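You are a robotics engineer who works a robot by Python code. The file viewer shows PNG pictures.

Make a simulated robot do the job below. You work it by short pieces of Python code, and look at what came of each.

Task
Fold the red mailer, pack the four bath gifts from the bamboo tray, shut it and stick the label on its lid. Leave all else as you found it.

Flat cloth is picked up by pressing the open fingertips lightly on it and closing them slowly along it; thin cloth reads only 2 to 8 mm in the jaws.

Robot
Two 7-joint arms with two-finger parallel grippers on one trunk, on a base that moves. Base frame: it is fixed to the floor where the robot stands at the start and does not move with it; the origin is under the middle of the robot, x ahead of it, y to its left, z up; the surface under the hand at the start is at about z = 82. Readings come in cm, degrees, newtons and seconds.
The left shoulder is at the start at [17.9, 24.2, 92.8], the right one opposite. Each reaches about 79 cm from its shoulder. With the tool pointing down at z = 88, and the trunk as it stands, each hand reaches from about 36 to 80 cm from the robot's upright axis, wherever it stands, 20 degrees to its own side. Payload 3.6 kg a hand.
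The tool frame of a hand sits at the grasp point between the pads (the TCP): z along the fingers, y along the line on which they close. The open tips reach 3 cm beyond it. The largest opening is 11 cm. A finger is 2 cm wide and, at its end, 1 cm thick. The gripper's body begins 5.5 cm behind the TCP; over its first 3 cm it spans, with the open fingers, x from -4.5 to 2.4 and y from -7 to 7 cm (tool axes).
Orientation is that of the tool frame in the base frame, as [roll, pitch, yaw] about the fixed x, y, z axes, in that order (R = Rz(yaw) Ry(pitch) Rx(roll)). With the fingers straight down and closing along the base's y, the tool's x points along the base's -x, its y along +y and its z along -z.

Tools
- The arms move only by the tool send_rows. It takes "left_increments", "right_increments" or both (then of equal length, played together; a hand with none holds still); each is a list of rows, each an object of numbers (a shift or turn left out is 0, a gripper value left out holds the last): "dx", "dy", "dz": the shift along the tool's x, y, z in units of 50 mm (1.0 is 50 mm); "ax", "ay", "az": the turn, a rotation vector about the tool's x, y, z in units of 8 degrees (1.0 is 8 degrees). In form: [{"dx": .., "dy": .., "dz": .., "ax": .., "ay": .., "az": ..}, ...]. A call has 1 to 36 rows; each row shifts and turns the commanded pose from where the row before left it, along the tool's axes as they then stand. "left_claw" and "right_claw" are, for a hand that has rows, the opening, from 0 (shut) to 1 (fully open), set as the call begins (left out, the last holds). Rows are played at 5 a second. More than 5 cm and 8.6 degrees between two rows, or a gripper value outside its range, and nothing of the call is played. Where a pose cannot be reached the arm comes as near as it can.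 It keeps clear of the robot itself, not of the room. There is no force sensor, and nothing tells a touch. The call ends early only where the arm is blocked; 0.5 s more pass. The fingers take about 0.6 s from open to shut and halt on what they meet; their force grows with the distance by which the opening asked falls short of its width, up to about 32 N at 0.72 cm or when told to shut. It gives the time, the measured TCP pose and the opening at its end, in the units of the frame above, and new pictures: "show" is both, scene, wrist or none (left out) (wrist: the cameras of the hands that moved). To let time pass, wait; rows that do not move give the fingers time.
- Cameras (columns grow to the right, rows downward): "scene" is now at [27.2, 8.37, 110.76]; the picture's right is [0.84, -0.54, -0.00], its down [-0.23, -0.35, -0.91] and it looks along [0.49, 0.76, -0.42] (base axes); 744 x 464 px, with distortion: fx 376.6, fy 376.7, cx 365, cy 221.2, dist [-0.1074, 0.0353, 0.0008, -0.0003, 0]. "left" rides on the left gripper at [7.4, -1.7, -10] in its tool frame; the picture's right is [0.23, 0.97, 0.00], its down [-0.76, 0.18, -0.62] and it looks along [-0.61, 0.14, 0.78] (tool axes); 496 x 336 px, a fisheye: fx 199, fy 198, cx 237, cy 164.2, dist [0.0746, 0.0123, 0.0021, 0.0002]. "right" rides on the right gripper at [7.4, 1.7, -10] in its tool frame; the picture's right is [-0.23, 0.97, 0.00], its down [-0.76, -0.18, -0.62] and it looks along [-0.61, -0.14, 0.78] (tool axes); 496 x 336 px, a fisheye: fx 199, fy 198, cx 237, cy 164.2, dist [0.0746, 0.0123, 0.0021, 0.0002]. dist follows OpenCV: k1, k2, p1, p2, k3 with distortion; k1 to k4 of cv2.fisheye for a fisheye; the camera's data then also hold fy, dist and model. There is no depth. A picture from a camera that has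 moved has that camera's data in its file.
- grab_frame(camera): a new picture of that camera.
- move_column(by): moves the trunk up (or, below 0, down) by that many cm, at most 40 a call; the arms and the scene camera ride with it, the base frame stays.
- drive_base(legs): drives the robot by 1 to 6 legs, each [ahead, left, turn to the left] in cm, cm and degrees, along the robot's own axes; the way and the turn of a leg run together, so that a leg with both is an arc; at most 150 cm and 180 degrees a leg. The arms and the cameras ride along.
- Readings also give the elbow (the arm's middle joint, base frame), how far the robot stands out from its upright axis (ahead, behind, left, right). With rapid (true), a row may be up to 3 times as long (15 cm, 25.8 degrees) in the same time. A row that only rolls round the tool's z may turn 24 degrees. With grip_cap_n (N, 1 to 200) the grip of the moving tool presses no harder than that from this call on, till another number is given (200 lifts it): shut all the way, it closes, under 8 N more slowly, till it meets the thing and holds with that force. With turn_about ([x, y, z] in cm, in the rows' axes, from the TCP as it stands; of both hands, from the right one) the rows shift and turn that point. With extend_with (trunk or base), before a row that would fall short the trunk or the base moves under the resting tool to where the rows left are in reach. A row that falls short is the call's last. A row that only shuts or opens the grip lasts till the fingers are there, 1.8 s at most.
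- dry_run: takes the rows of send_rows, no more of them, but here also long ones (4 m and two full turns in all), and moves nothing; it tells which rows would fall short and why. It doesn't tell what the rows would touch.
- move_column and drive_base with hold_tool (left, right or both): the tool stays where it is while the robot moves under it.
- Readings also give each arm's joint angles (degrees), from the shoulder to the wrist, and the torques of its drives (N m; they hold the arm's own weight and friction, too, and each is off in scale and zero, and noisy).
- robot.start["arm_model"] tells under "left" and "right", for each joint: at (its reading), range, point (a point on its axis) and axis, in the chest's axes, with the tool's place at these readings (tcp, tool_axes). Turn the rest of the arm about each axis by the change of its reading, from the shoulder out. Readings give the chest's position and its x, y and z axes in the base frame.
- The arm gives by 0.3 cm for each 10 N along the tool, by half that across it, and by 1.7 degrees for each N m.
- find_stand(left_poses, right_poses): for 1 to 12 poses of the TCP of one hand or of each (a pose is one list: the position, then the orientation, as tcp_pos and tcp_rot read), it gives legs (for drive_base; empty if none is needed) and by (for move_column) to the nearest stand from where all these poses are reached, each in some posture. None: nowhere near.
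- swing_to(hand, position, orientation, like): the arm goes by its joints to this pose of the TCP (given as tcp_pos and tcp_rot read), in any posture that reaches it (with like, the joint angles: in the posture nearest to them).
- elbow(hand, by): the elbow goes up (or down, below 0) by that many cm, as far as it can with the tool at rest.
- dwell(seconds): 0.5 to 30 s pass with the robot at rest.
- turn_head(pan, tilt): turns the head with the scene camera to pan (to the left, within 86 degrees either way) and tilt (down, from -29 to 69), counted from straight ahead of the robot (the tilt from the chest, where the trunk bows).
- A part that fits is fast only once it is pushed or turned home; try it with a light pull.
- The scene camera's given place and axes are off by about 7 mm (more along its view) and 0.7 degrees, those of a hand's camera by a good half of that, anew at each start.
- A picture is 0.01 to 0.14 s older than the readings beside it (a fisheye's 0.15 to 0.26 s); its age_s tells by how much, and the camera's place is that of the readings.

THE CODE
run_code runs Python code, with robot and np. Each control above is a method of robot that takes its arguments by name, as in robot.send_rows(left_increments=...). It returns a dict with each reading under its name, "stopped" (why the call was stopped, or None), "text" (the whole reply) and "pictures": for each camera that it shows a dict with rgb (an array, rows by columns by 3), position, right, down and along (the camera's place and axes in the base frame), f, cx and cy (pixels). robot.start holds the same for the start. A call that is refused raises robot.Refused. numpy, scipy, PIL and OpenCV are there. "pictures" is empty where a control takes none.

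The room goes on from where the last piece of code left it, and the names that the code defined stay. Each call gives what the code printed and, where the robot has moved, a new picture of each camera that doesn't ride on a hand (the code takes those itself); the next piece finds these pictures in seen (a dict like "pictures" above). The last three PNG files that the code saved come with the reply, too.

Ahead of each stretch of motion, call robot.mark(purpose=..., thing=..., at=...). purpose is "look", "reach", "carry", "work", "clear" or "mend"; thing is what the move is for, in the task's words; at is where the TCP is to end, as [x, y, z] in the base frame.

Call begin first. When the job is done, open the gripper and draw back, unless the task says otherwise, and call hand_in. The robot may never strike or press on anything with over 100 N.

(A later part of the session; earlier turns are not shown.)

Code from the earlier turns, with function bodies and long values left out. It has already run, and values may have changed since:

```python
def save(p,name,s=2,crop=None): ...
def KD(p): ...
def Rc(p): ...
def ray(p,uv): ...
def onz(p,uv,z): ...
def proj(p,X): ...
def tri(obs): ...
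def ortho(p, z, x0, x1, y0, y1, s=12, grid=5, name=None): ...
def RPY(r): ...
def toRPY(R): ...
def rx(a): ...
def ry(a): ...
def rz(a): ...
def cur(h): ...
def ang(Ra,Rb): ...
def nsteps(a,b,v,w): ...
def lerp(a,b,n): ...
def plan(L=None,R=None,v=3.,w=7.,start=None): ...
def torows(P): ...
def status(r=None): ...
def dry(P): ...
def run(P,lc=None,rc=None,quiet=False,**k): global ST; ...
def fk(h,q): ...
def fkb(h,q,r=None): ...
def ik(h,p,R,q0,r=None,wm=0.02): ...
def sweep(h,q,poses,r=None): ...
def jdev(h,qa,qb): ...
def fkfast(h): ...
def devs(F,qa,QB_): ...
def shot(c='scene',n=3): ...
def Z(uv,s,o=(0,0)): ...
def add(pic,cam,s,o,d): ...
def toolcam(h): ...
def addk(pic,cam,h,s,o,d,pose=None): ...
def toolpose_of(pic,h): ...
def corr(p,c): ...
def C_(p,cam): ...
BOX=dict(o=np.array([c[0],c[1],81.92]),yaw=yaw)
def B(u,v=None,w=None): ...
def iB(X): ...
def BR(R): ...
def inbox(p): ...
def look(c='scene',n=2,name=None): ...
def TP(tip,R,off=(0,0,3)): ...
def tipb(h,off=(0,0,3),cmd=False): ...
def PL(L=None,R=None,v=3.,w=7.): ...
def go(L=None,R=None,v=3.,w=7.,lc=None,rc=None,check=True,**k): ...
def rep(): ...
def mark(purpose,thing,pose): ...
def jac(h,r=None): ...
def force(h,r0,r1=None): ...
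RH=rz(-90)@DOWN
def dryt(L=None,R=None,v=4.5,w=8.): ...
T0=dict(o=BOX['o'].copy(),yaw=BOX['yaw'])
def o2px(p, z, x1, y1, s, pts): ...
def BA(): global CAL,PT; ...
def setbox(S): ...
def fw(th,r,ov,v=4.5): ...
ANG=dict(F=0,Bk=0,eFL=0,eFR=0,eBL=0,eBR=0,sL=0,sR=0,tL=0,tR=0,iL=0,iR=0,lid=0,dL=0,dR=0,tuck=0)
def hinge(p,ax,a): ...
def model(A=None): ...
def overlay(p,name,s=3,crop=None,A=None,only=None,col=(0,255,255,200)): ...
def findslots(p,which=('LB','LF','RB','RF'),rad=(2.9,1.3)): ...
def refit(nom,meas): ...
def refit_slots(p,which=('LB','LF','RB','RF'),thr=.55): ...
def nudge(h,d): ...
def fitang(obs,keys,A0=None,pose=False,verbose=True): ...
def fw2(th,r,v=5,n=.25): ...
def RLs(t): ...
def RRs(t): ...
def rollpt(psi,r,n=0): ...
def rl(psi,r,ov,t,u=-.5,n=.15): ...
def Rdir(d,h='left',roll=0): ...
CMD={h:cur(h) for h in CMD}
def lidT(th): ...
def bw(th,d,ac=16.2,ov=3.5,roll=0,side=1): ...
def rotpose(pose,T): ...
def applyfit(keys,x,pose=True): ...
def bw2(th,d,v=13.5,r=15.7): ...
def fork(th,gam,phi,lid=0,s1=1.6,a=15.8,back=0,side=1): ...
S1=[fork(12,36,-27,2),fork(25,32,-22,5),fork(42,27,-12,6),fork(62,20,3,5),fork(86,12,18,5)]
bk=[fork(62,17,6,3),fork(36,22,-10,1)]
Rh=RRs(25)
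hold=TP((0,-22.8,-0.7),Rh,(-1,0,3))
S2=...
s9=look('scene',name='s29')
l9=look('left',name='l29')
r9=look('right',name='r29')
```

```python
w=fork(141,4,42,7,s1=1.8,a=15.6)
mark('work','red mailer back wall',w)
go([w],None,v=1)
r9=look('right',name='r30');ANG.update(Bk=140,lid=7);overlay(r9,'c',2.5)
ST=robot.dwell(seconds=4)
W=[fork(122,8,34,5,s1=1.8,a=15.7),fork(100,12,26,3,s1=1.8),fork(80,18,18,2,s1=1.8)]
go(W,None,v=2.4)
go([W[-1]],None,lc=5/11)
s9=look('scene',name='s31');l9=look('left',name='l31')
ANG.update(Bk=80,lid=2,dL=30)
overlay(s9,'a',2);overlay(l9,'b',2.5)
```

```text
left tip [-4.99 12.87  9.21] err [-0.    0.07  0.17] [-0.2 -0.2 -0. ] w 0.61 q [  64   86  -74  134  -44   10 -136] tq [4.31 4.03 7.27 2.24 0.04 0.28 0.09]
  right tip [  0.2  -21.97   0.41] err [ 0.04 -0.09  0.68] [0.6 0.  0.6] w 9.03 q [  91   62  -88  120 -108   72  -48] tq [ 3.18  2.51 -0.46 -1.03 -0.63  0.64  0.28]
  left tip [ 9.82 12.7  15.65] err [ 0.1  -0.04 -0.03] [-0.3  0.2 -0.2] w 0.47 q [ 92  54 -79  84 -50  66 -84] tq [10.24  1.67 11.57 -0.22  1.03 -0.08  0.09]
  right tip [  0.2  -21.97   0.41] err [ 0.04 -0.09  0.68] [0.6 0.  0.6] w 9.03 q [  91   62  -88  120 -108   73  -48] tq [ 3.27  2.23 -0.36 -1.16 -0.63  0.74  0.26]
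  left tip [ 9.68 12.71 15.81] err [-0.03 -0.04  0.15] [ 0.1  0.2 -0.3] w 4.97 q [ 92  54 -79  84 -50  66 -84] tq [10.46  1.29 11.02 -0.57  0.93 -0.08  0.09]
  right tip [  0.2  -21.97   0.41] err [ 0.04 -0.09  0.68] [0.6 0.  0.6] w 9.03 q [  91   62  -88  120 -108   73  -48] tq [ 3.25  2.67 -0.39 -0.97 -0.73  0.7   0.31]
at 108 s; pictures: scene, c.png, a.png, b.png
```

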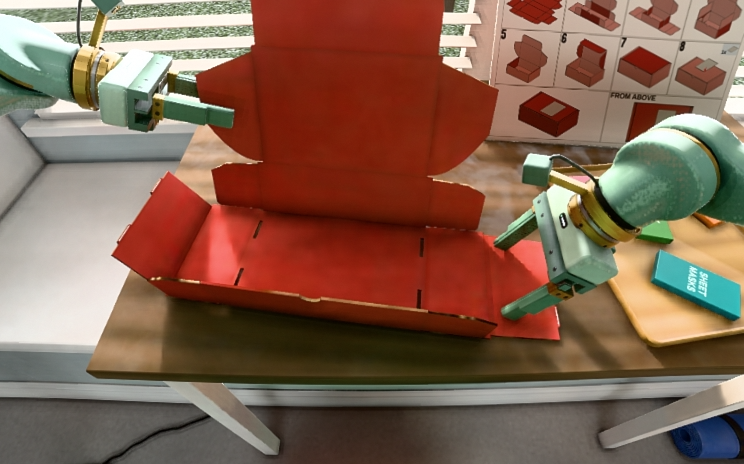

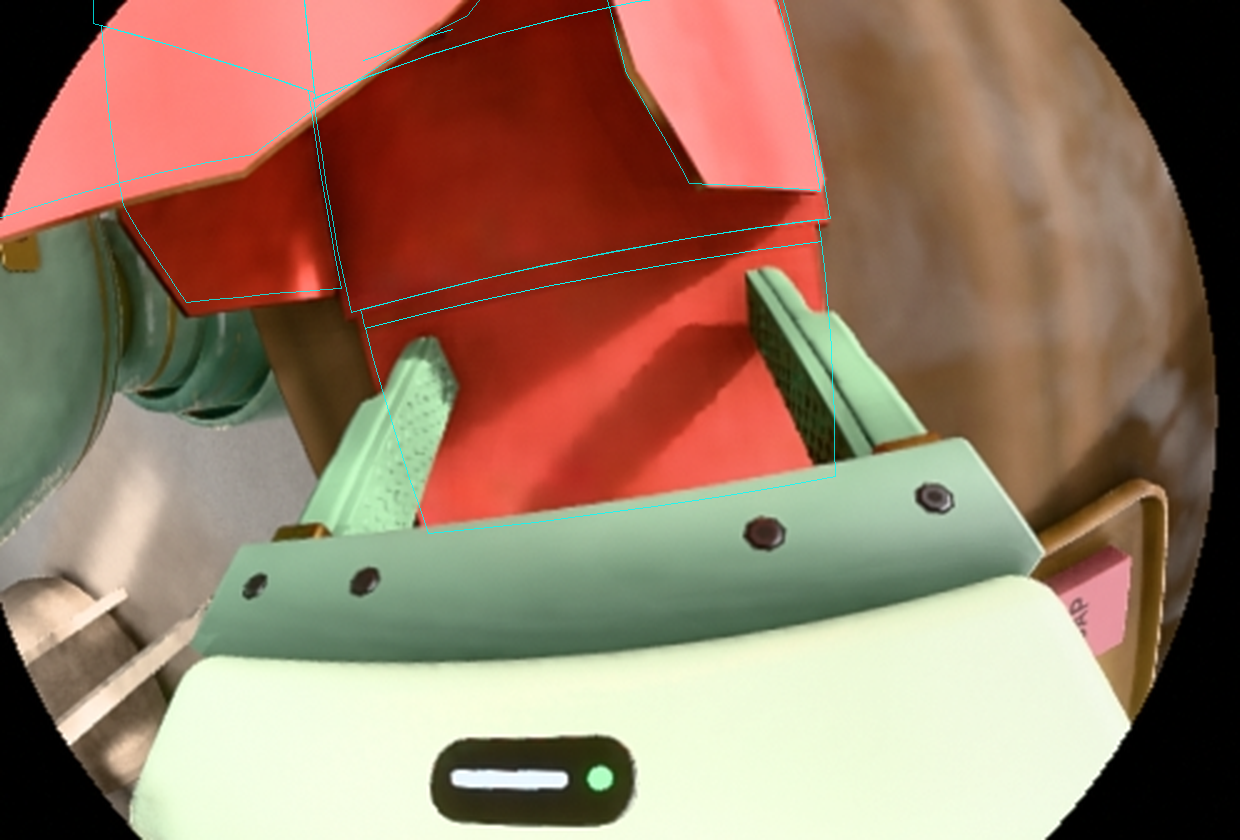

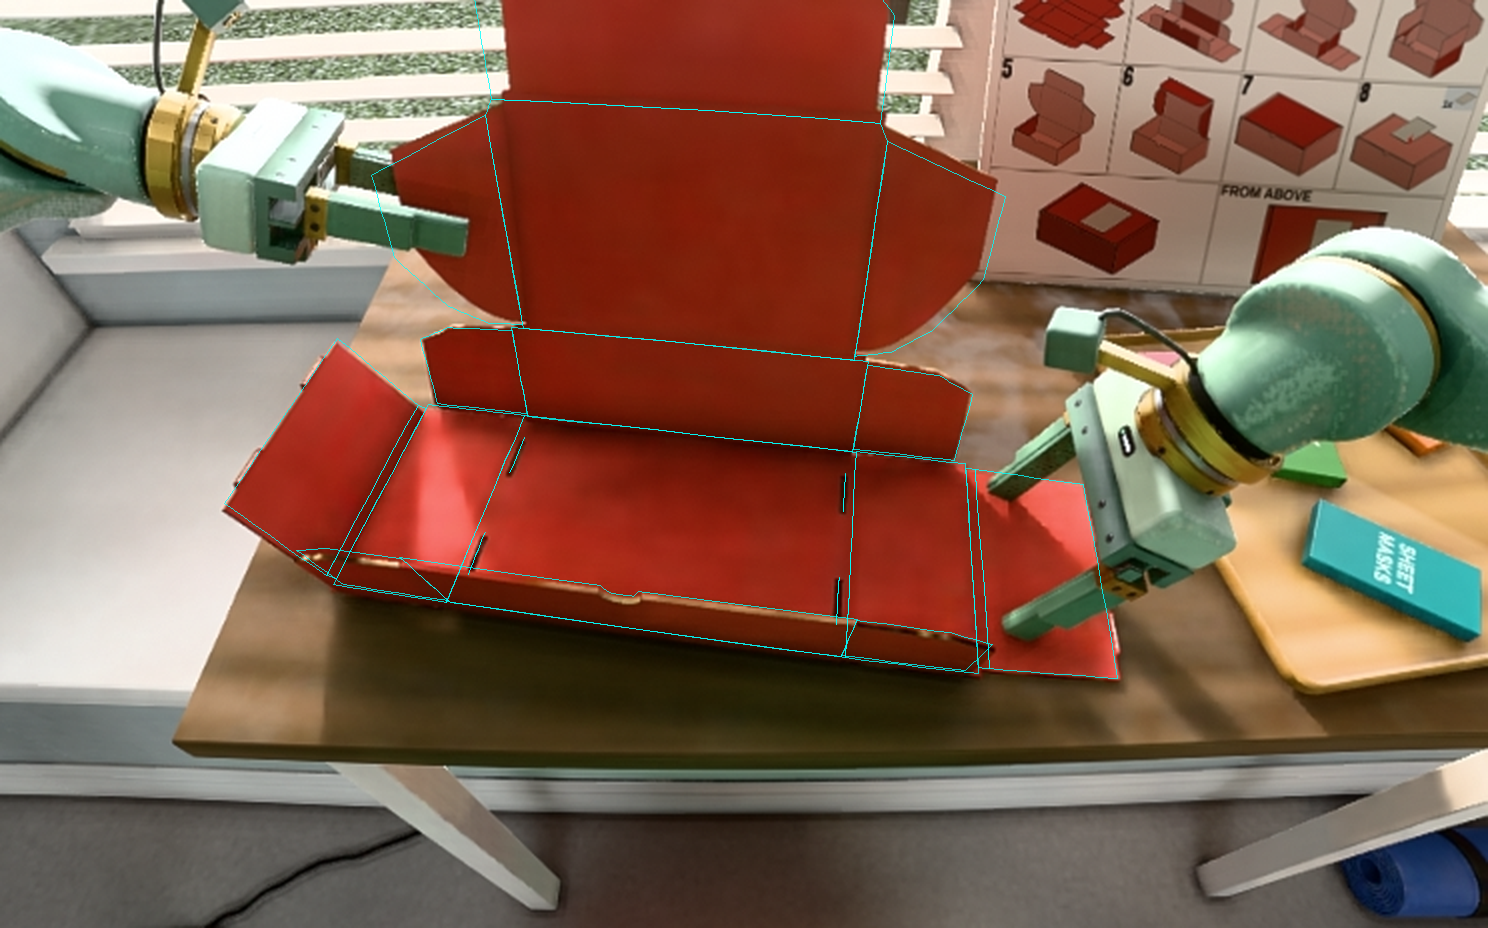

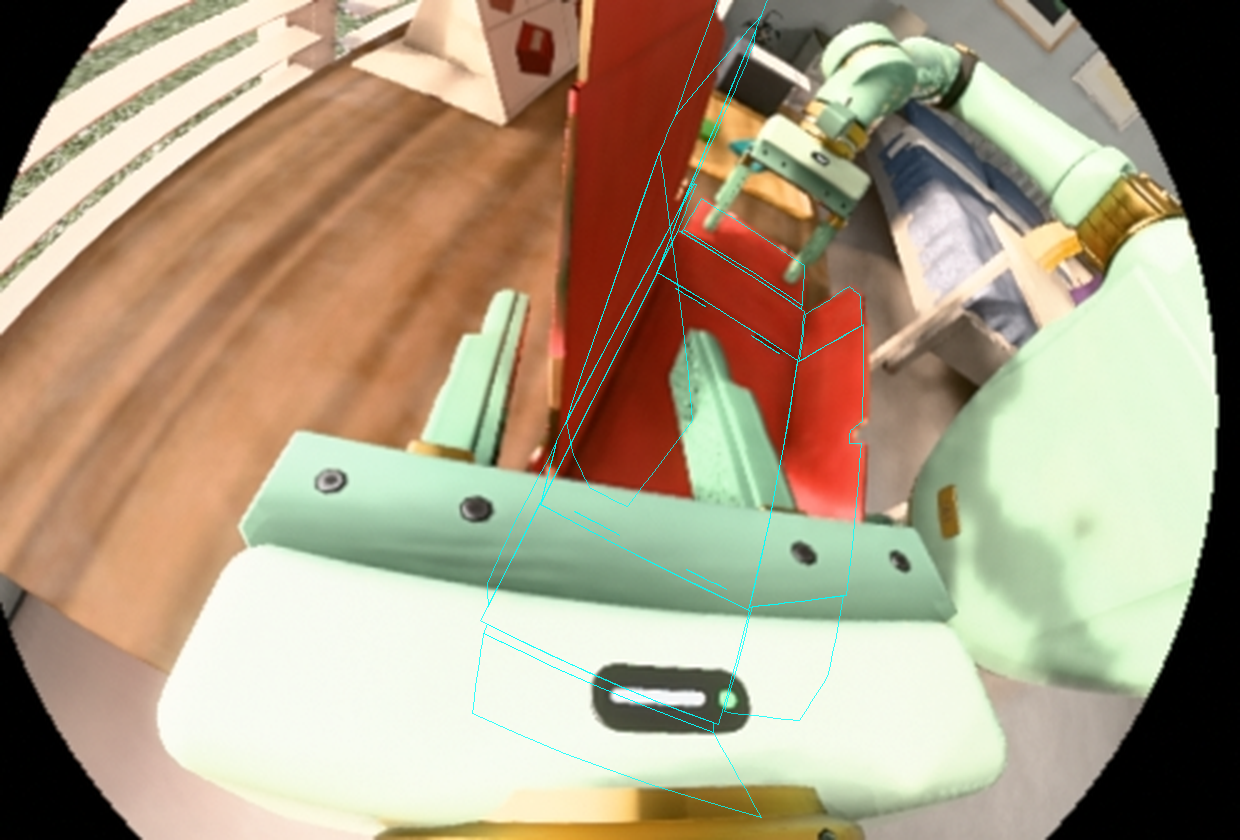

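```python
print(findslots(s9))
K=['Bk','lid','dL','F']
x=fitang([(s9,'lid',(30.3,10.5),Z((509,90),2)),(s9,'lid',(30.3,-10.5),Z((880,113),2)),(s9,'dR',(27,-17.7),Z((997,179),2)),(s9,'dL',(27,17.7),Z((392,150),2)),(s9,'eBL',(13.6,18.92),Z((422,340),2)),(s9,'eBR',(13.6,-18.92),Z((972,393),2)),(s9,'eFR',(-13.6,-18.92),Z((996,651),2)),(s9,'eFL',(-13.6,18.92),Z((298,555),2)),
 (l9,'lid',(30.3,10.5),Z((582,85),2.5)),(l9,'dL',(27,17.7),Z((565,352),2.5)),(l9,'F',(-15.2,-11.87),Z((865,326),2.5)),(l9,'F',(-15.2,1),Z((868,443),2.5)),
 (s9,'base',(4.08,11.45),Z((515,458),2)),(s9,'base',(4.08,-11.45),Z((843,493),2)),(s9,'iR',(-7.05,-27.9),Z((1119,678),2))],K,pose=True)
applyfit(K,x);print(BOX,T0)
overlay(s9,'a',2);overlay(l9,'b',2.5)
```

```text
{'LB': (array([ 3.78, 11.43,  0.  ]), 0.78), 'LF': (array([-3.93, 11.38,  0.  ]), 0.77), 'RB': (array([  3.98, -11.37,   0.  ]), 0.78), 'RF': (array([ -3.73, -11.47,   0.  ]), 0.72)}
{'Bk': np.float64(77.7), 'lid': np.float64(-5.5), 'dL': np.float64(23.1), 'F': np.float64(77.1)} [-0.06 -0.15  0.07] res [1.6  1.18 2.22 0.34 0.85 1.04 0.34 0.88 1.75 3.77 0.37 1.68 1.68 1.56 0.61]
{'o': array([60.37, 65.91, 82.2 ]), 'yaw': np.float64(-13.9895231988874)} {'o': array([61.46, 61.6 , 82.2 ]), 'yaw': np.float64(-5.829457311207271)}
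at 108 s; pictures: a.png, b.png
```

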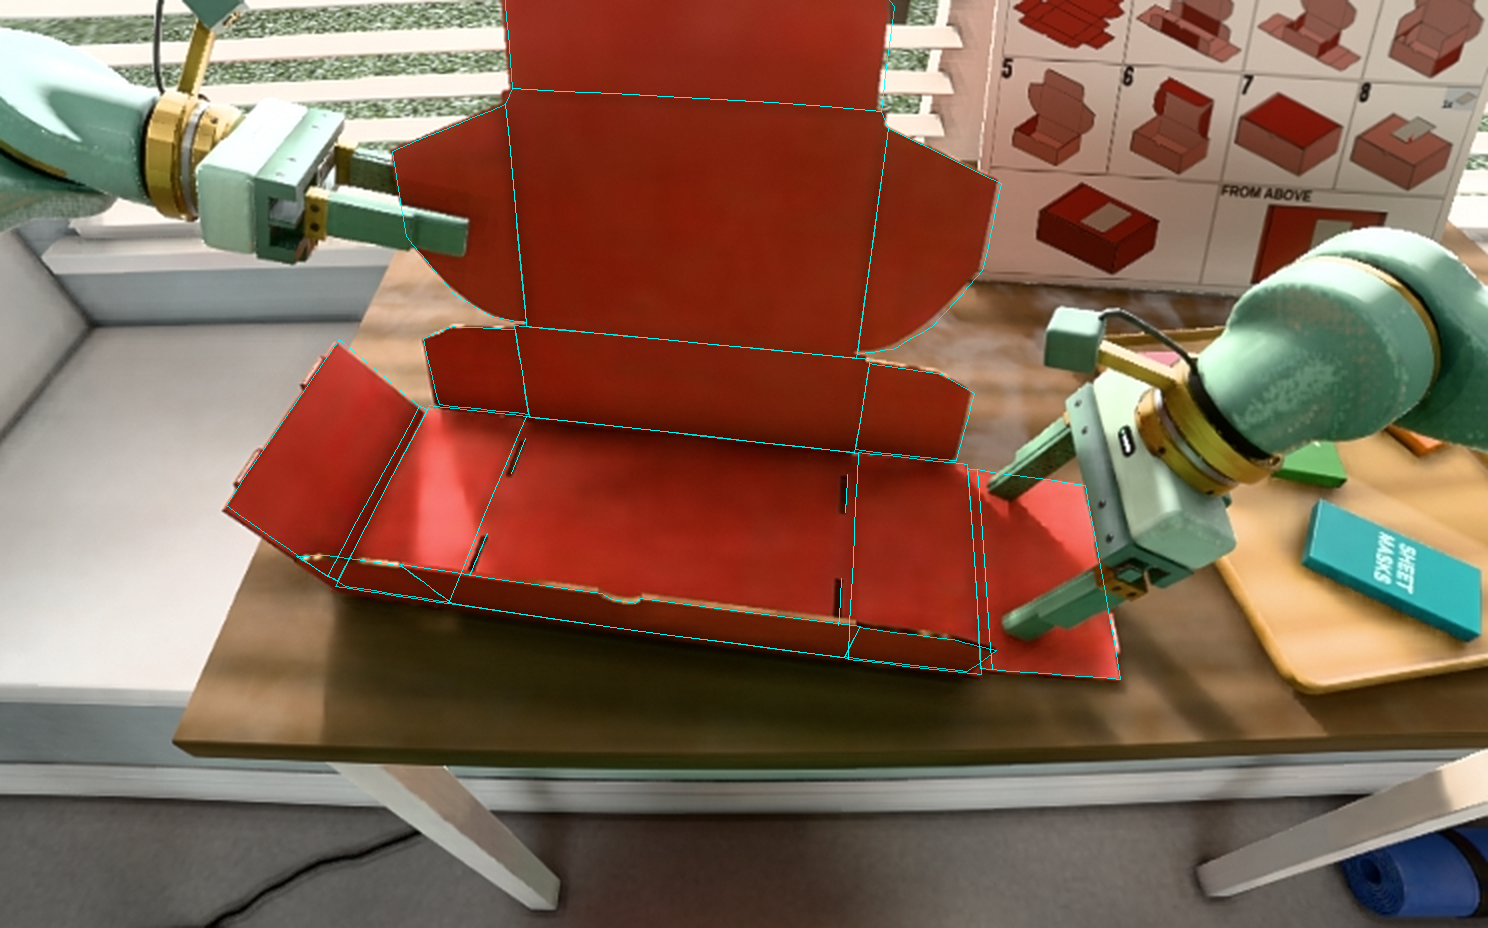

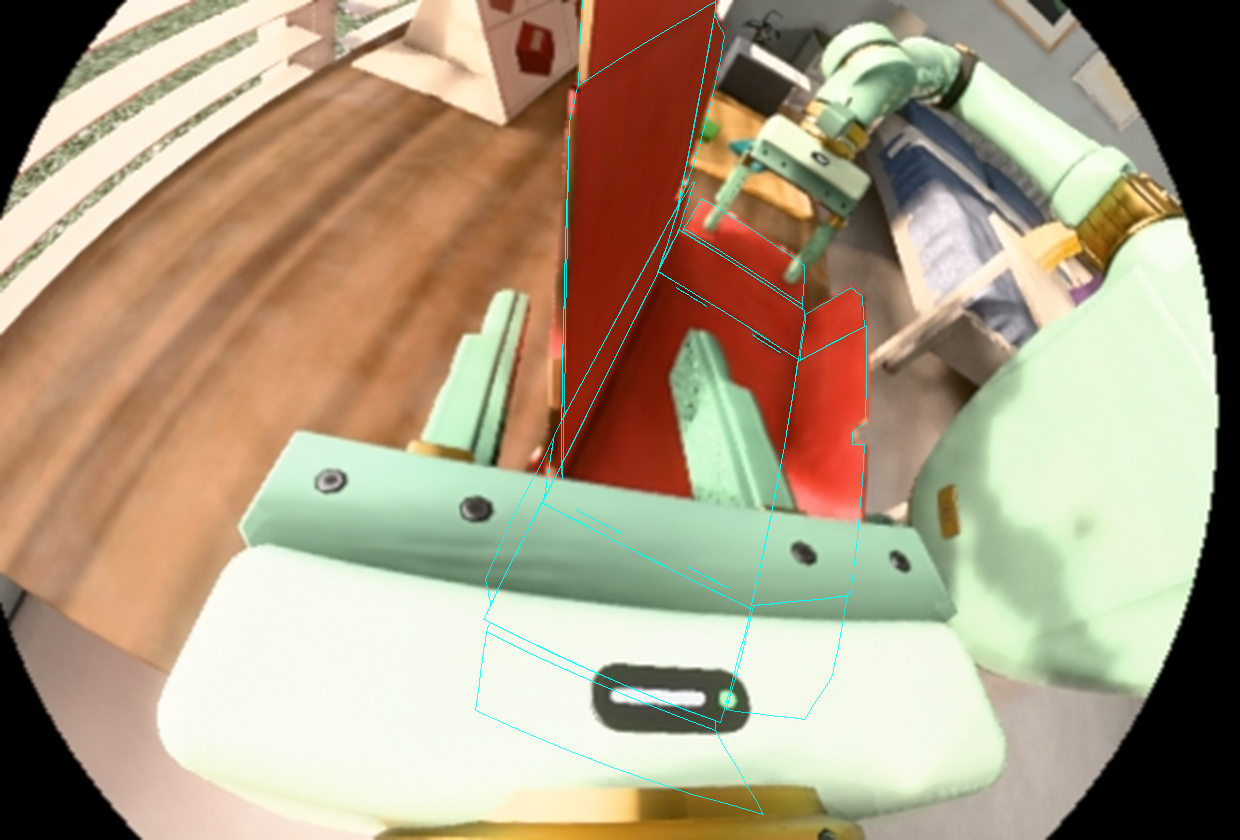

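```python
Rh=RRs(25)
hold=TP((0,-5.5,-0.65),Rh,(-1,0,3))
lp=CMD['left'];back=(lp[0]-lp[1][:,2]*7,lp[1])
mark('reach','red mailer back left ear',TP((11.3,16.8,4.6),RLs(45)))
go([back],[TP((0,-21.5,1.8),Rh,(-1,0,3))],v=2.5)
go([TP((11,21,12),RLs(56)),TP((12.3,18.5,6.5),RLs(47)),TP((11.3,16.9,4.6),RLs(45)),None],[TP((0,-15,2),Rh,(-1,0,3)),TP((0,-8.5,1.5),Rh,(-1,0,3)),TP((0,-5.5,.7),Rh,(-1,0,3)),hold],v=[3,3,2,.7],lc=0,rc=5.5/11)
s9=look('scene',name='s32');l9=look('left',name='l32')
print(findslots(s9))
overlay(s9,'a',2);overlay(l9,'b',2.5)
```

```text
left tip [ 8.19 19.2  18.01] err [ 0.12 -0.02 -0.07] [ 0.1  0.3 -0.3] w 4.97 q [ 95  60 -79  81 -50  77 -90] tq [ 9.64  0.61 10.83 -0.72  1.07 -0.01  0.09]
  right tip [ -0.01 -20.75   2.08] err [-0.01 -0.16 -0.14] [ 0.1  0.1 -0.1] w 9.01 q [  93   60  -88  122 -110   75  -44] tq [10.05  2.63  6.44  0.17 -0.05 -0.34  0.16]
  err right [ 0.2  -0.06  0.71] 0.5
  left tip [11.27 16.95  4.69] err [-0.01  0.06  0.08] [-0.3  0.3 -0.2] w 0.0 q [  96   39  -90   59  -74   91 -114] tq [12.16 -0.12  9.32 -1.22  0.86  0.11  0.1 ]
  right tip [ 0.21 -4.58  0.49] err [ 0.21 -0.01  0.71] [ 0.5 -0.1  0. ] w 5.49 q [  93   31  -89  110 -120   74  -25] tq [ 6.    2.26 -0.32 -0.76 -0.2   0.98  0.07]
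{'LB': (array([ 3.88, 11.68,  0.  ]), 0.77), 'LF': (array([-3.78, 11.57,  0.  ]), 0.77), 'RB': (array([  3.08, -12.17,   0.  ]), 0.18), 'RF': (array([ -3.73, -11.22,   0.  ]), 0.75)}
at 112 s; pictures: scene, a.png, b.png
```

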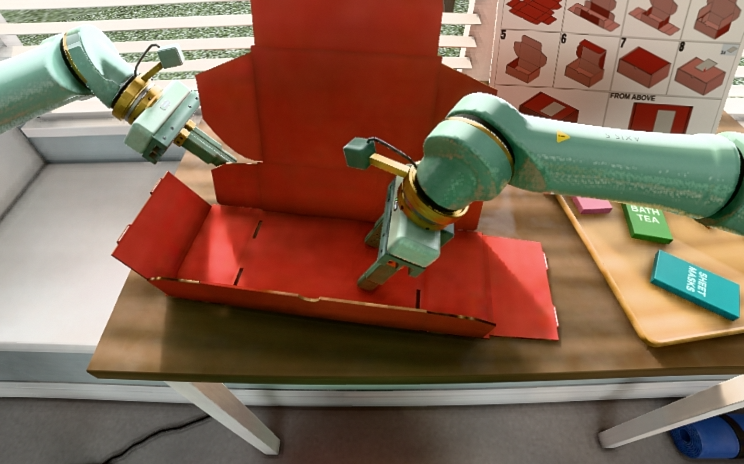

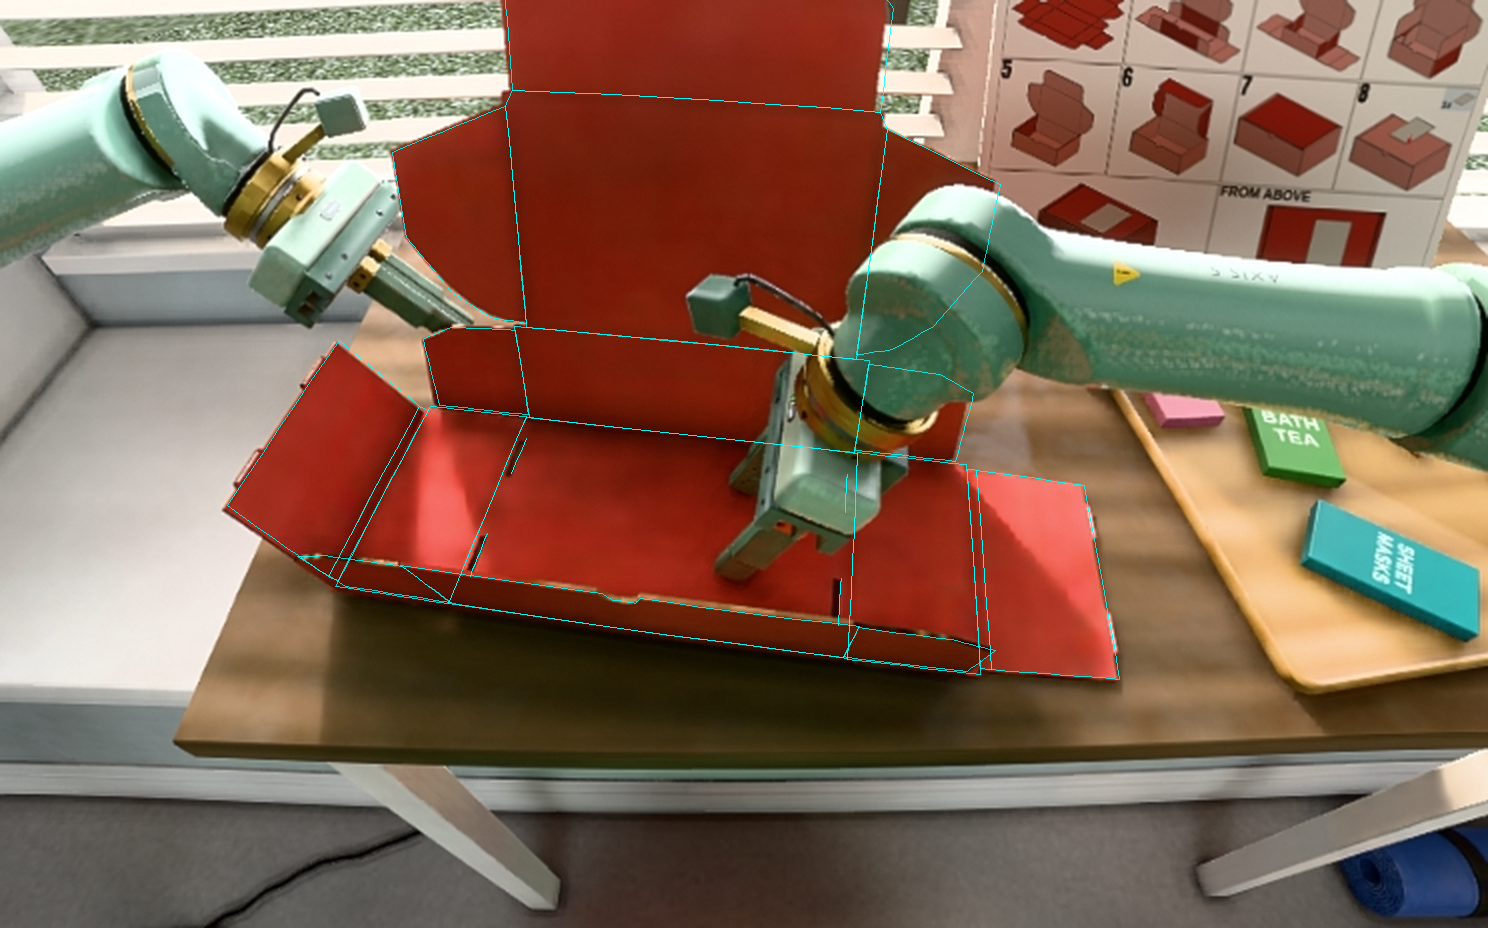

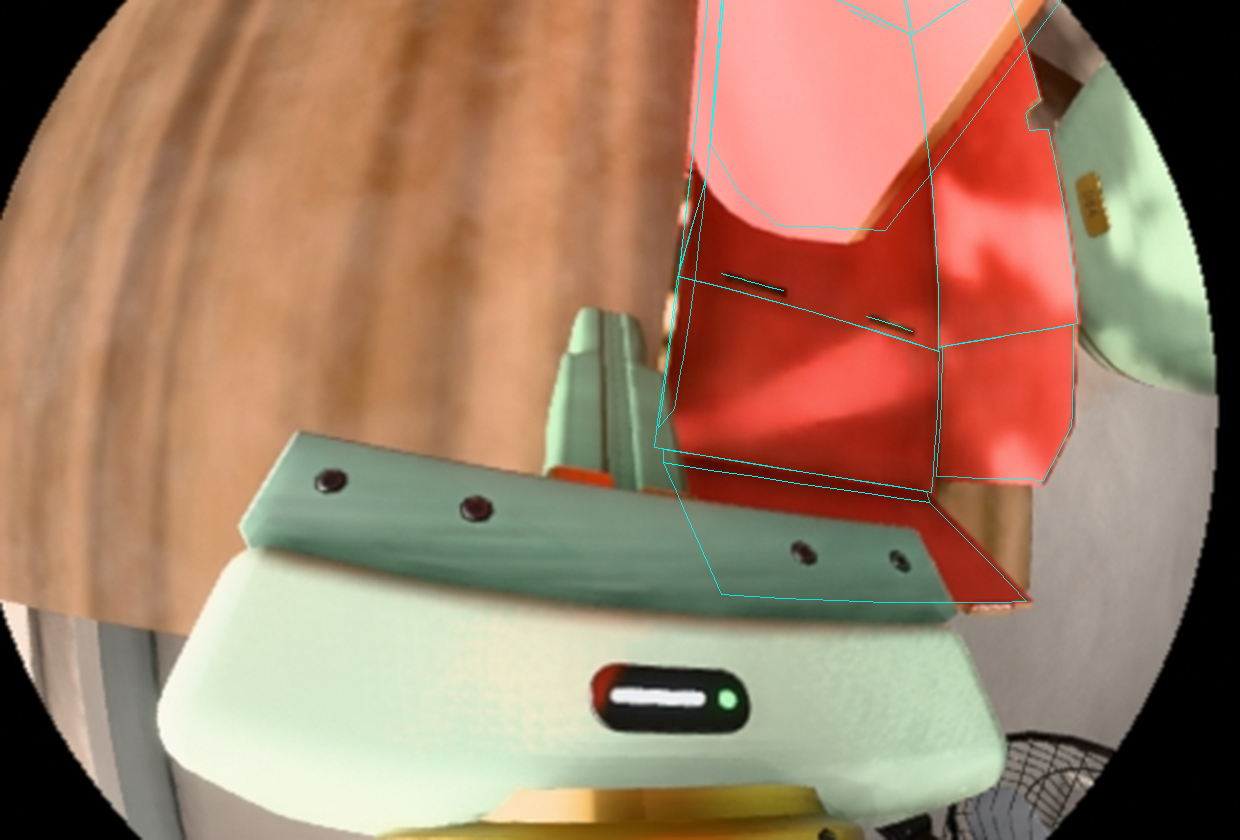

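```python
refit([(4.08,11.45),(-4.08,11.45),(4.08,-11.45)],[(3.95,11.63),(-4.15,11.6),(4.08,-11.27)])
def ear(phi,Hu,n,lean,az,w=4.5,r=4.9,fb=1,side=1):
    a=np.radians(phi);e=np.array([-fb*np.sin(a),side*np.cos(a)]);m=np.array([fb*np.cos(a),side*np.sin(a)])
    c=np.array([fb*Hu,side*11.87])+r*e+n*m
    R=rz(az*side)@(RLs(lean) if side>0 else RRs(lean))
    return TP((c[0],c[1],w),R)
EB=[ear(0,8.6,1.2,45,0),ear(15,7.8,1.3,45,0),ear(35,7.6,1.3,44,3),ear(55,7.8,1.3,42,8),ear(75,8.1,1.1,40,14),ear(95,8.6,1.0,37,21),ear(115,9.0,1.15,35,28),ear(130,9.2,1.25,34,32),ear(142,9.3,1.25,33,35)]
for w in EB: print(iB(w[0]+w[1]@[0,0,3]))
print(dryt(EB,None))
mark('work','red mailer back left ear',EB[-1])
go(EB[:5],None,v=2.3)
s9=look('scene',name='s33');l9=look('left',name='l33');r9=look('right',name='r33')
ANG.update(Bk=85,eBL=75)
overlay(s9,'a',3.5,(80,60,480,340));overlay(l9,'b',2.5);overlay(r9,'c',2.5)
```

```text
shift [-0.05  0.16] turn 0.25 resid 0.03
[ 9.8  16.77  4.5 ]
[ 7.79 16.94  4.5 ]
[ 5.85 16.63  4.5 ]
[ 4.53 15.75  4.5 ]
[ 3.65 14.2   4.5 ]
[ 3.63 12.44  4.5 ]
[ 4.07 10.84  4.5 ]
[4.64 9.68 4.5 ]
[5.3  8.78 4.5 ]
(9, 'every row is in reach')
  left tip [ 3.58 14.09  4.78] err [-0.06 -0.11  0.28] [ 0.   0.2 -0. ] w 0.0 q [ 98  58 -92 101 -82  65 -69] tq [ 8.85 -0.21 10.53 -0.77  0.72 -0.19  0.06]
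  right tip [ 0.   -5.1   0.55] err [-0.03 -0.35  0.77] [ 0.2 -0.  -0. ] w 5.49 q [  93   31  -90  110 -120   74  -25] tq [ 6.95  2.02  0.85 -2.48 -1.21  0.11  0.23]
at 114 s; pictures: scene, a.png, b.png, c.png
```

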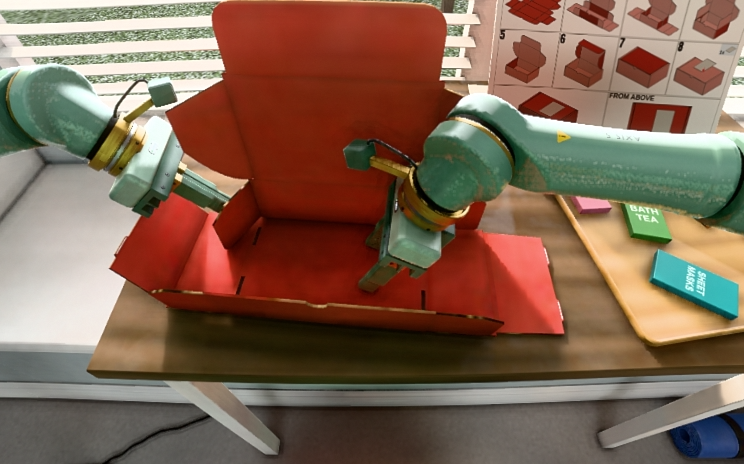

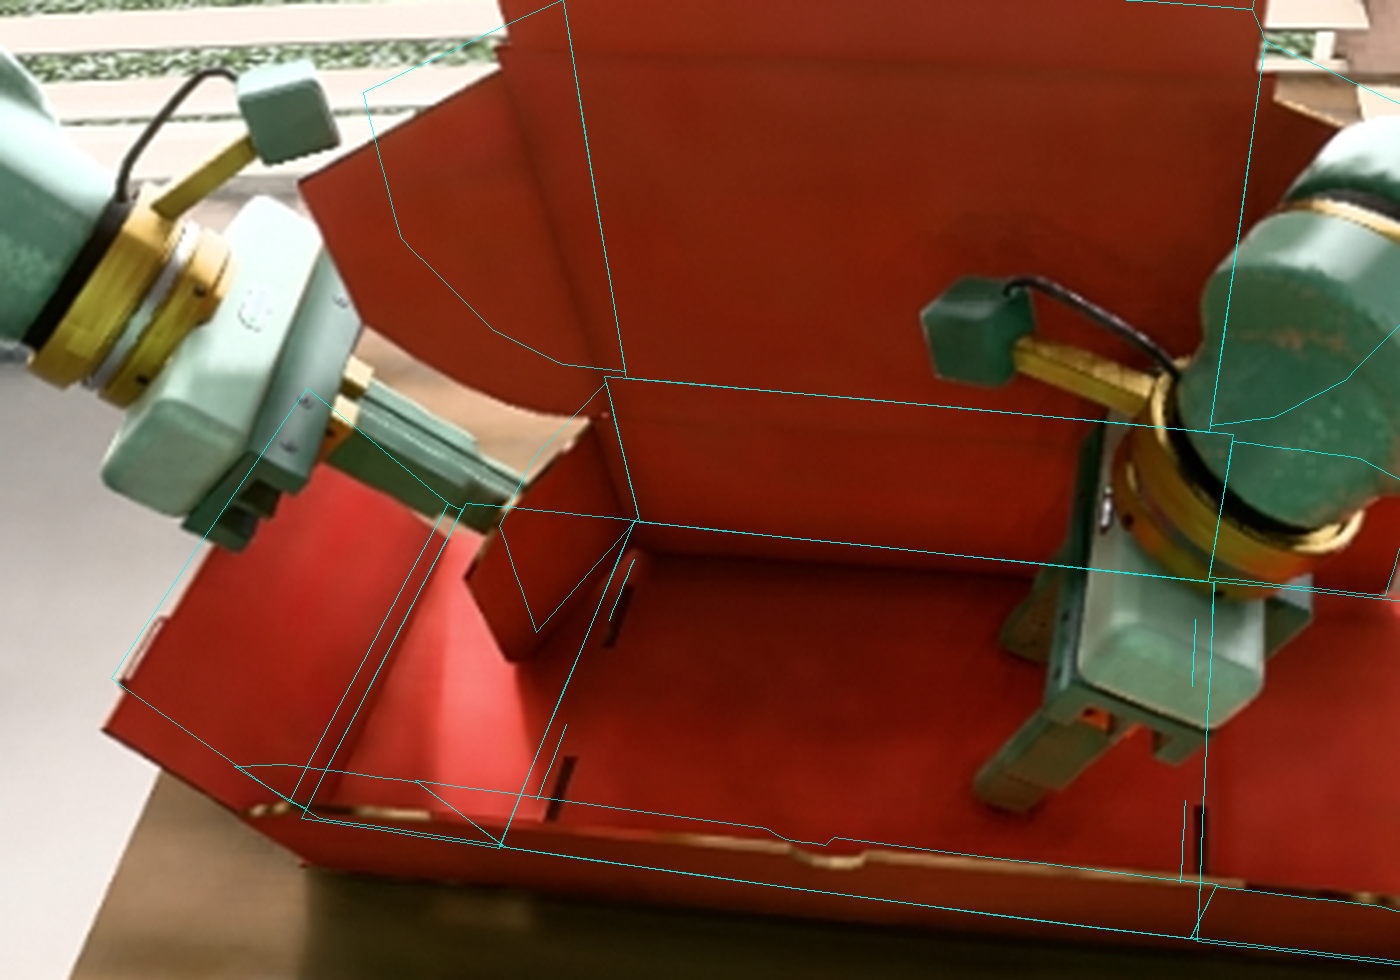

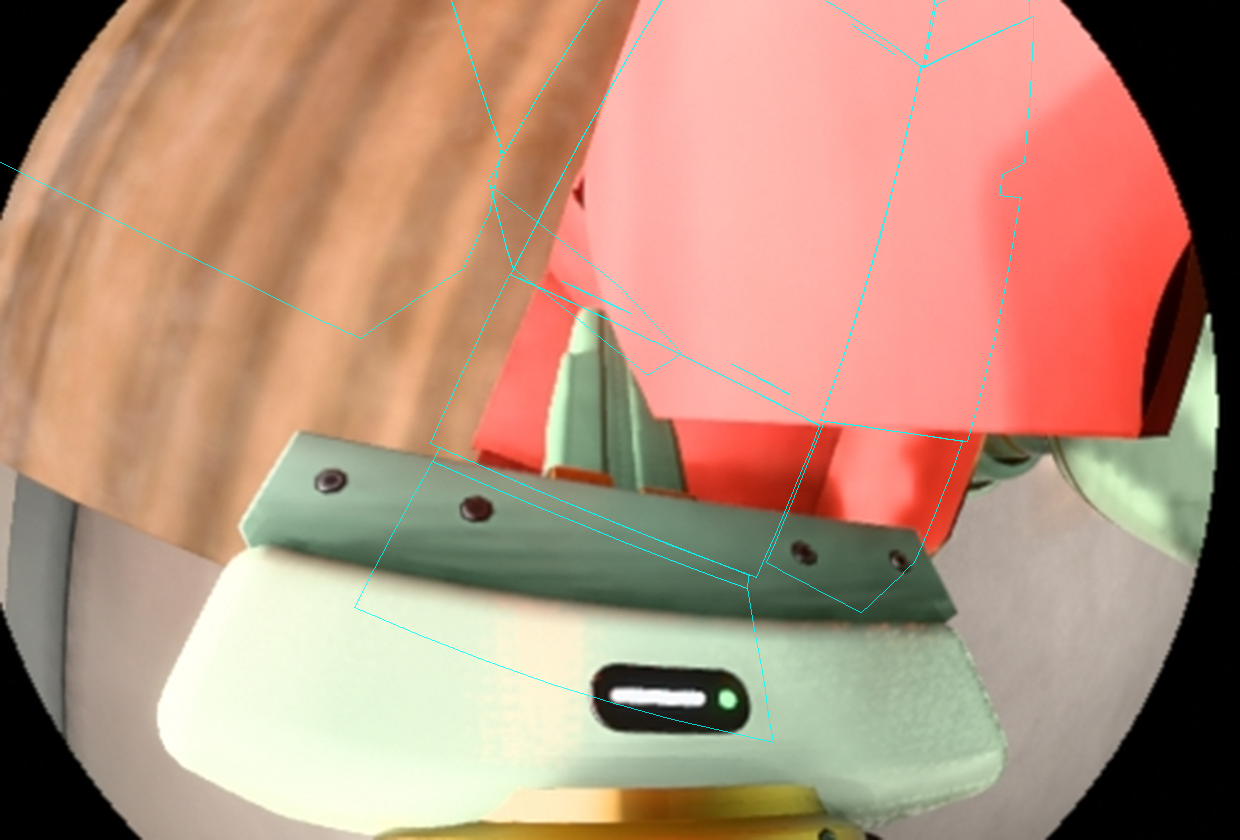

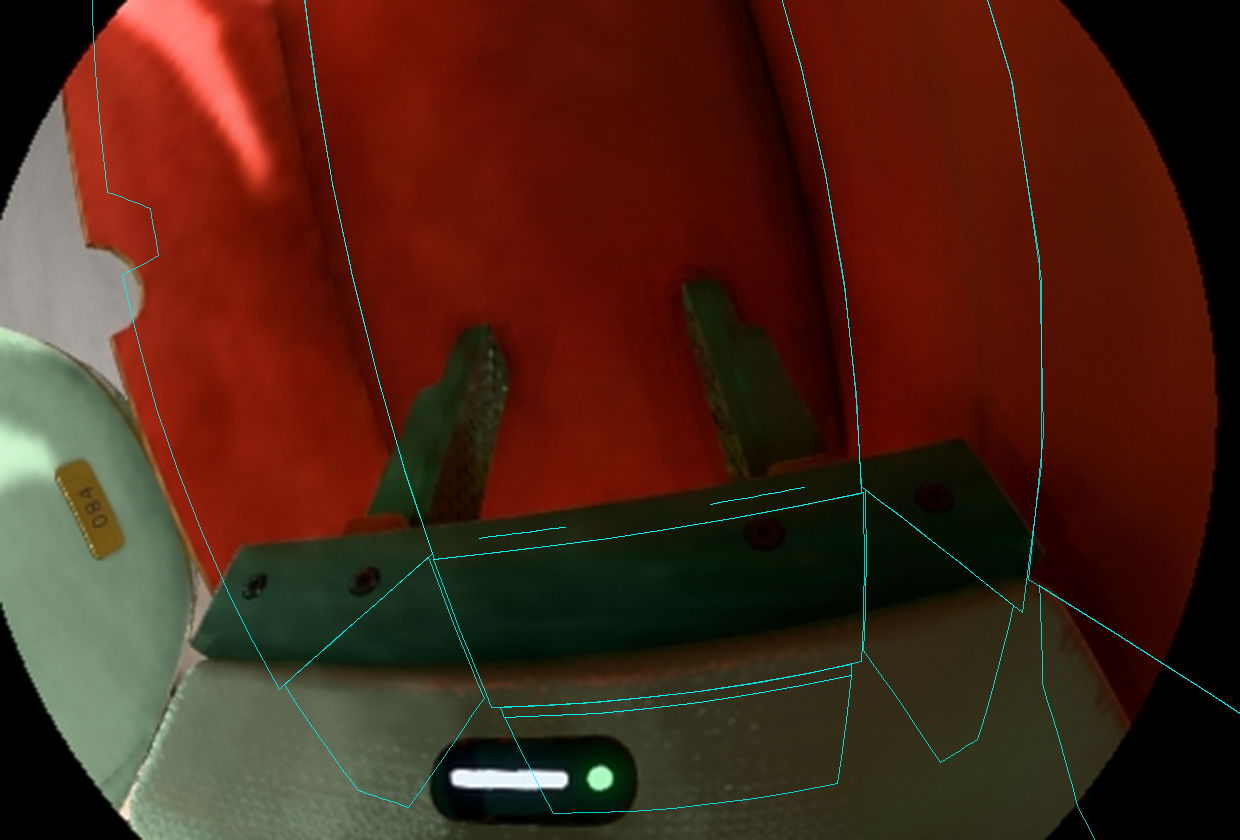

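```python
o=(80,60);K=['Bk','lid','dL','eBL','F','iL']
x=fitang([(s9,'base',(4.08,11.45),Z((619,615),3.5,o)),(s9,'base',(-4.08,11.45),Z((562,790),3.5,o)),(s9,'base',(-2.5,-11.45),Z((1201,806),3.5,o)),(s9,'eBL',(13.6,18.92),Z((465,576),3.5,o)),(s9,'eBL',(8.0,18.8),Z((515,661),3.5,o)),(s9,'iL',(-7.05,27.9),Z((103,728),3.5,o)),(s9,'lid',(30.3,10.5),Z((508,45),3.5,o)),(s9,'dL',(27,17.7),Z((299,183),3.5,o)),(s9,'Bk',(15.3,11.87),Z((590,415),3.5,o)),(s9,'iR',(-7.05,-27.9),(563,333)),(s9,'iR',(7.05,-27.9),(541,238)),(s9,'eFR',(-13.6,-18.92),(503,322)),(s9,'eFL',(-13.6,18.92),Z((250,812),3.5,o)),(r9,'F',(-15.2,1),Z((86,244),2.5)),(r9,'F',(-15.2,-1),Z((111,340),2.5))],K,pose=True)
applyfit(K,x);rep()
M,T=model();print((np.linalg.inv(T['eBL'])@np.r_[tipb('left'),1])[:3]);print(M['eBL'])
overlay(s9,'a',3.5,(80,60,480,340));save(s9,'b',10,(170,150,290,270))
```

```text
{'Bk': np.float64(92.5), 'lid': np.float64(-0.7), 'dL': np.float64(18.5), 'eBL': np.float64(63.2), 'F': np.float64(76.2), 'iL': np.float64(29.5)} [-0.72 -0.58  2.84] res [0.5  1.15 1.   0.33 0.22 0.53 1.14 0.84 0.71 0.88 0.87 1.82 3.48 3.76 4.38]
  left tip [ 5.02 14.44  4.78] err [-0.07 -0.11  0.28] [ 0.1  0.2 -0. ] w 0.0 q [ 98  58 -92 101 -82  65 -69] tq [ 8.85 -0.21 10.53 -0.77  0.72 -0.19  0.06]
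  right tip [ 0.5  -4.54  0.55] err [-0.04 -0.35  0.77] [ 0.2 -0.  -0. ] w 5.49 q [  93   31  -90  110 -120   74  -25] tq [ 6.95  2.02  0.85 -2.48 -1.21  0.11  0.23]
[12.59 15.23 -1.18]
[[ 7.69 11.87  0.25]
 [ 1.4  15.05 -0.03]
 [ 1.16 15.05  5.62]
 [ 3.26 13.96  6.91]
 [ 7.38 11.87  7.29]]
at 114 s; pictures: a.png, b.png
```

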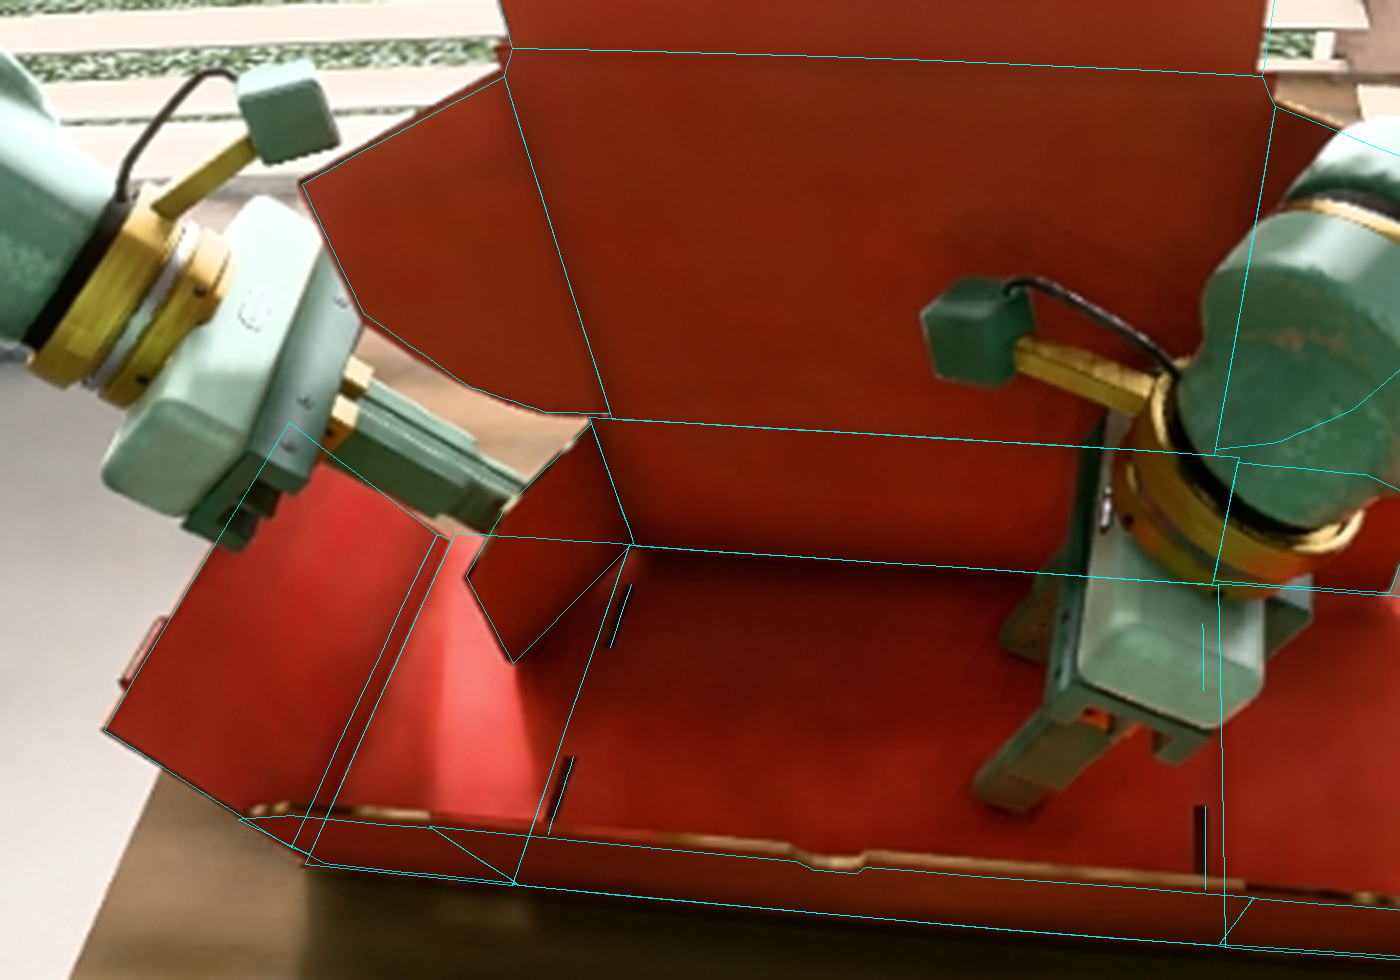

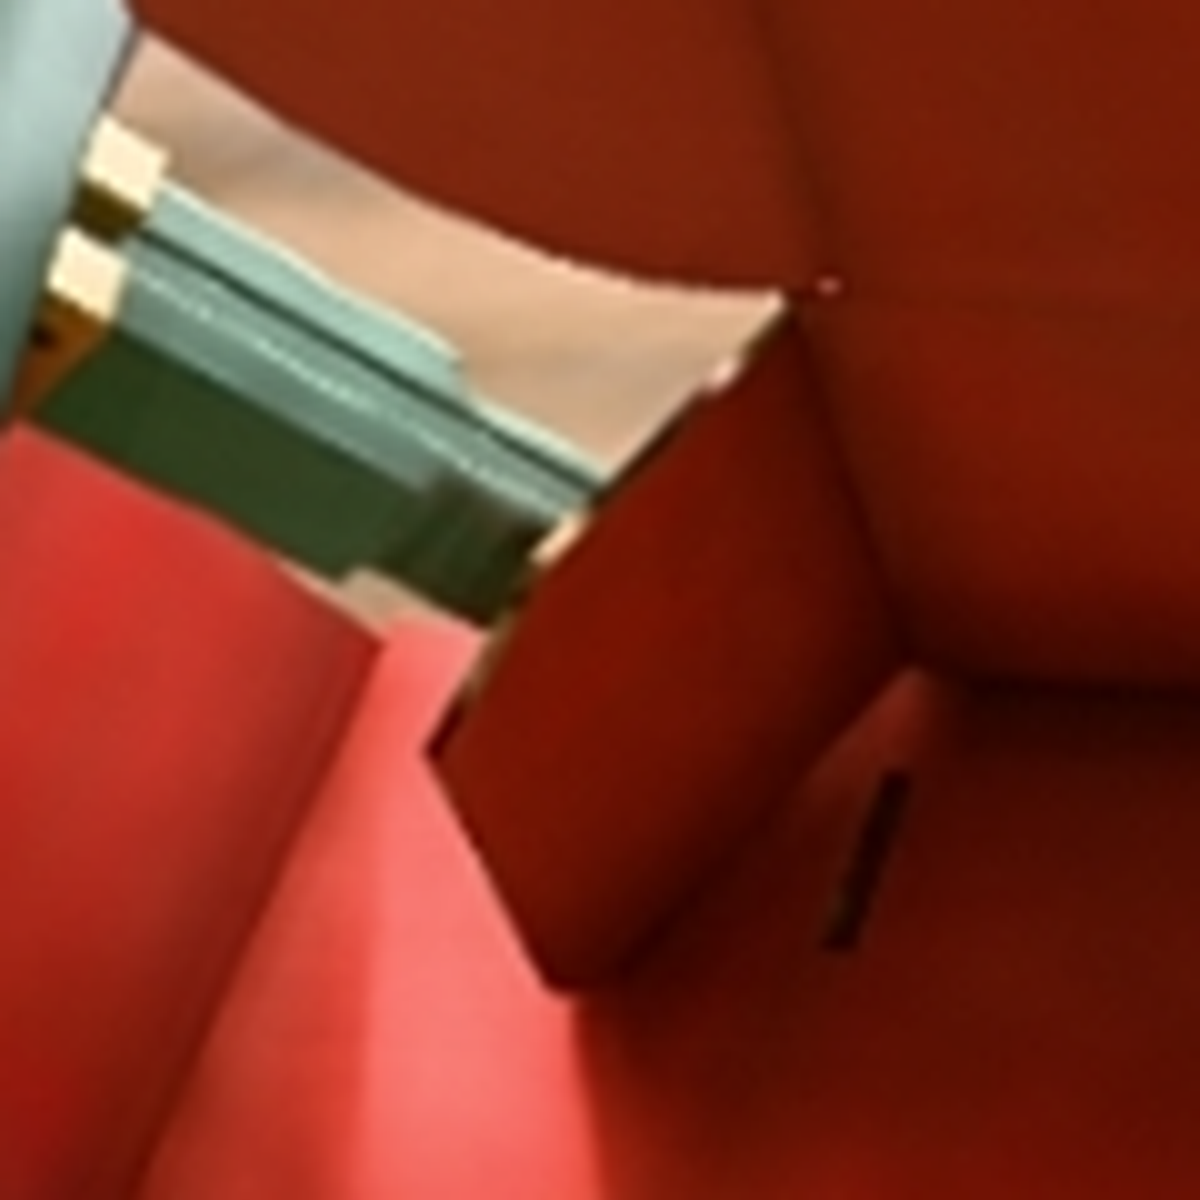

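```python
def ear2(phi,th,lean,az,h=4.9,r=3.4,key='eBL',dn=0):
    fb=1 if key[1]=='B' else -1;side=1 if key[2]=='L' else -1
    _,T=model({('Bk' if fb>0 else 'F'):th,key:phi});Te=T[key]
    R=rz(az*side)@(RLs(lean) if side>0 else RRs(lean));m=-Te[:3,2]
    n=abs(m@R[:,0])+.85*abs(m@R[:,1])+.12+dn
    tip=(Te@np.array([fb*(7.7+h),side*(11.87+r),-n,1]))[:3]
    return TP(tip,R)
EB=[ear2(68,85,40,12),ear2(85,81,38,17,r=3.6),ear2(105,77,36,23,r=3.8),ear2(125,74,34,29,r=3.9),ear2(141,73,33,33,r=3.9)]
for w in EB: print(iB(w[0]+w[1]@[0,0,3]))
mark('work','red mailer back left ear',EB[-1])
go(EB,None,v=1.3)
s9=look('scene',name='s34');l9=look('left',name='l34')
ANG.update(Bk=73,eBL=141,lid=-4)
overlay(s9,'a',3.5,(80,60,480,340));overlay(l9,'b',2.5);print(findslots(s9))
```

```text
[ 5.45 14.3   5.12]
[ 5.03 13.36  5.38]
[ 4.97 11.86  5.66]
[ 5.47 10.39  5.74]
[6.03 9.48 5.63]
  left tip [5.77 9.42 5.6 ] err [-0.25 -0.05 -0.03] [-0.  -0.  -0.2] w 0.0 q [ 104   52  -96  112 -108   60  -17] tq [ 9.03 -0.21 10.75 -1.08  0.02 -0.51  0.1 ]
  right tip [ 0.5  -4.54  0.54] err [-0.04 -0.34  0.77] [ 0.1 -0.  -0. ] w 5.49 q [  93   31  -90  110 -120   74  -25] tq [ 7.76  1.02  1.44 -2.05 -0.94 -0.3   0.14]
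{'LB': (array([ 4.08, 11.53,  0.  ]), 0.86), 'LF': (array([-4.03, 11.53,  0.  ]), 0.72), 'RB': (array([  3.08, -12.12,   0.  ]), 0.19), 'RF': (array([ -3.73, -11.32,   0.  ]), 0.76)}
at 116 s; pictures: scene, a.png, b.png
```

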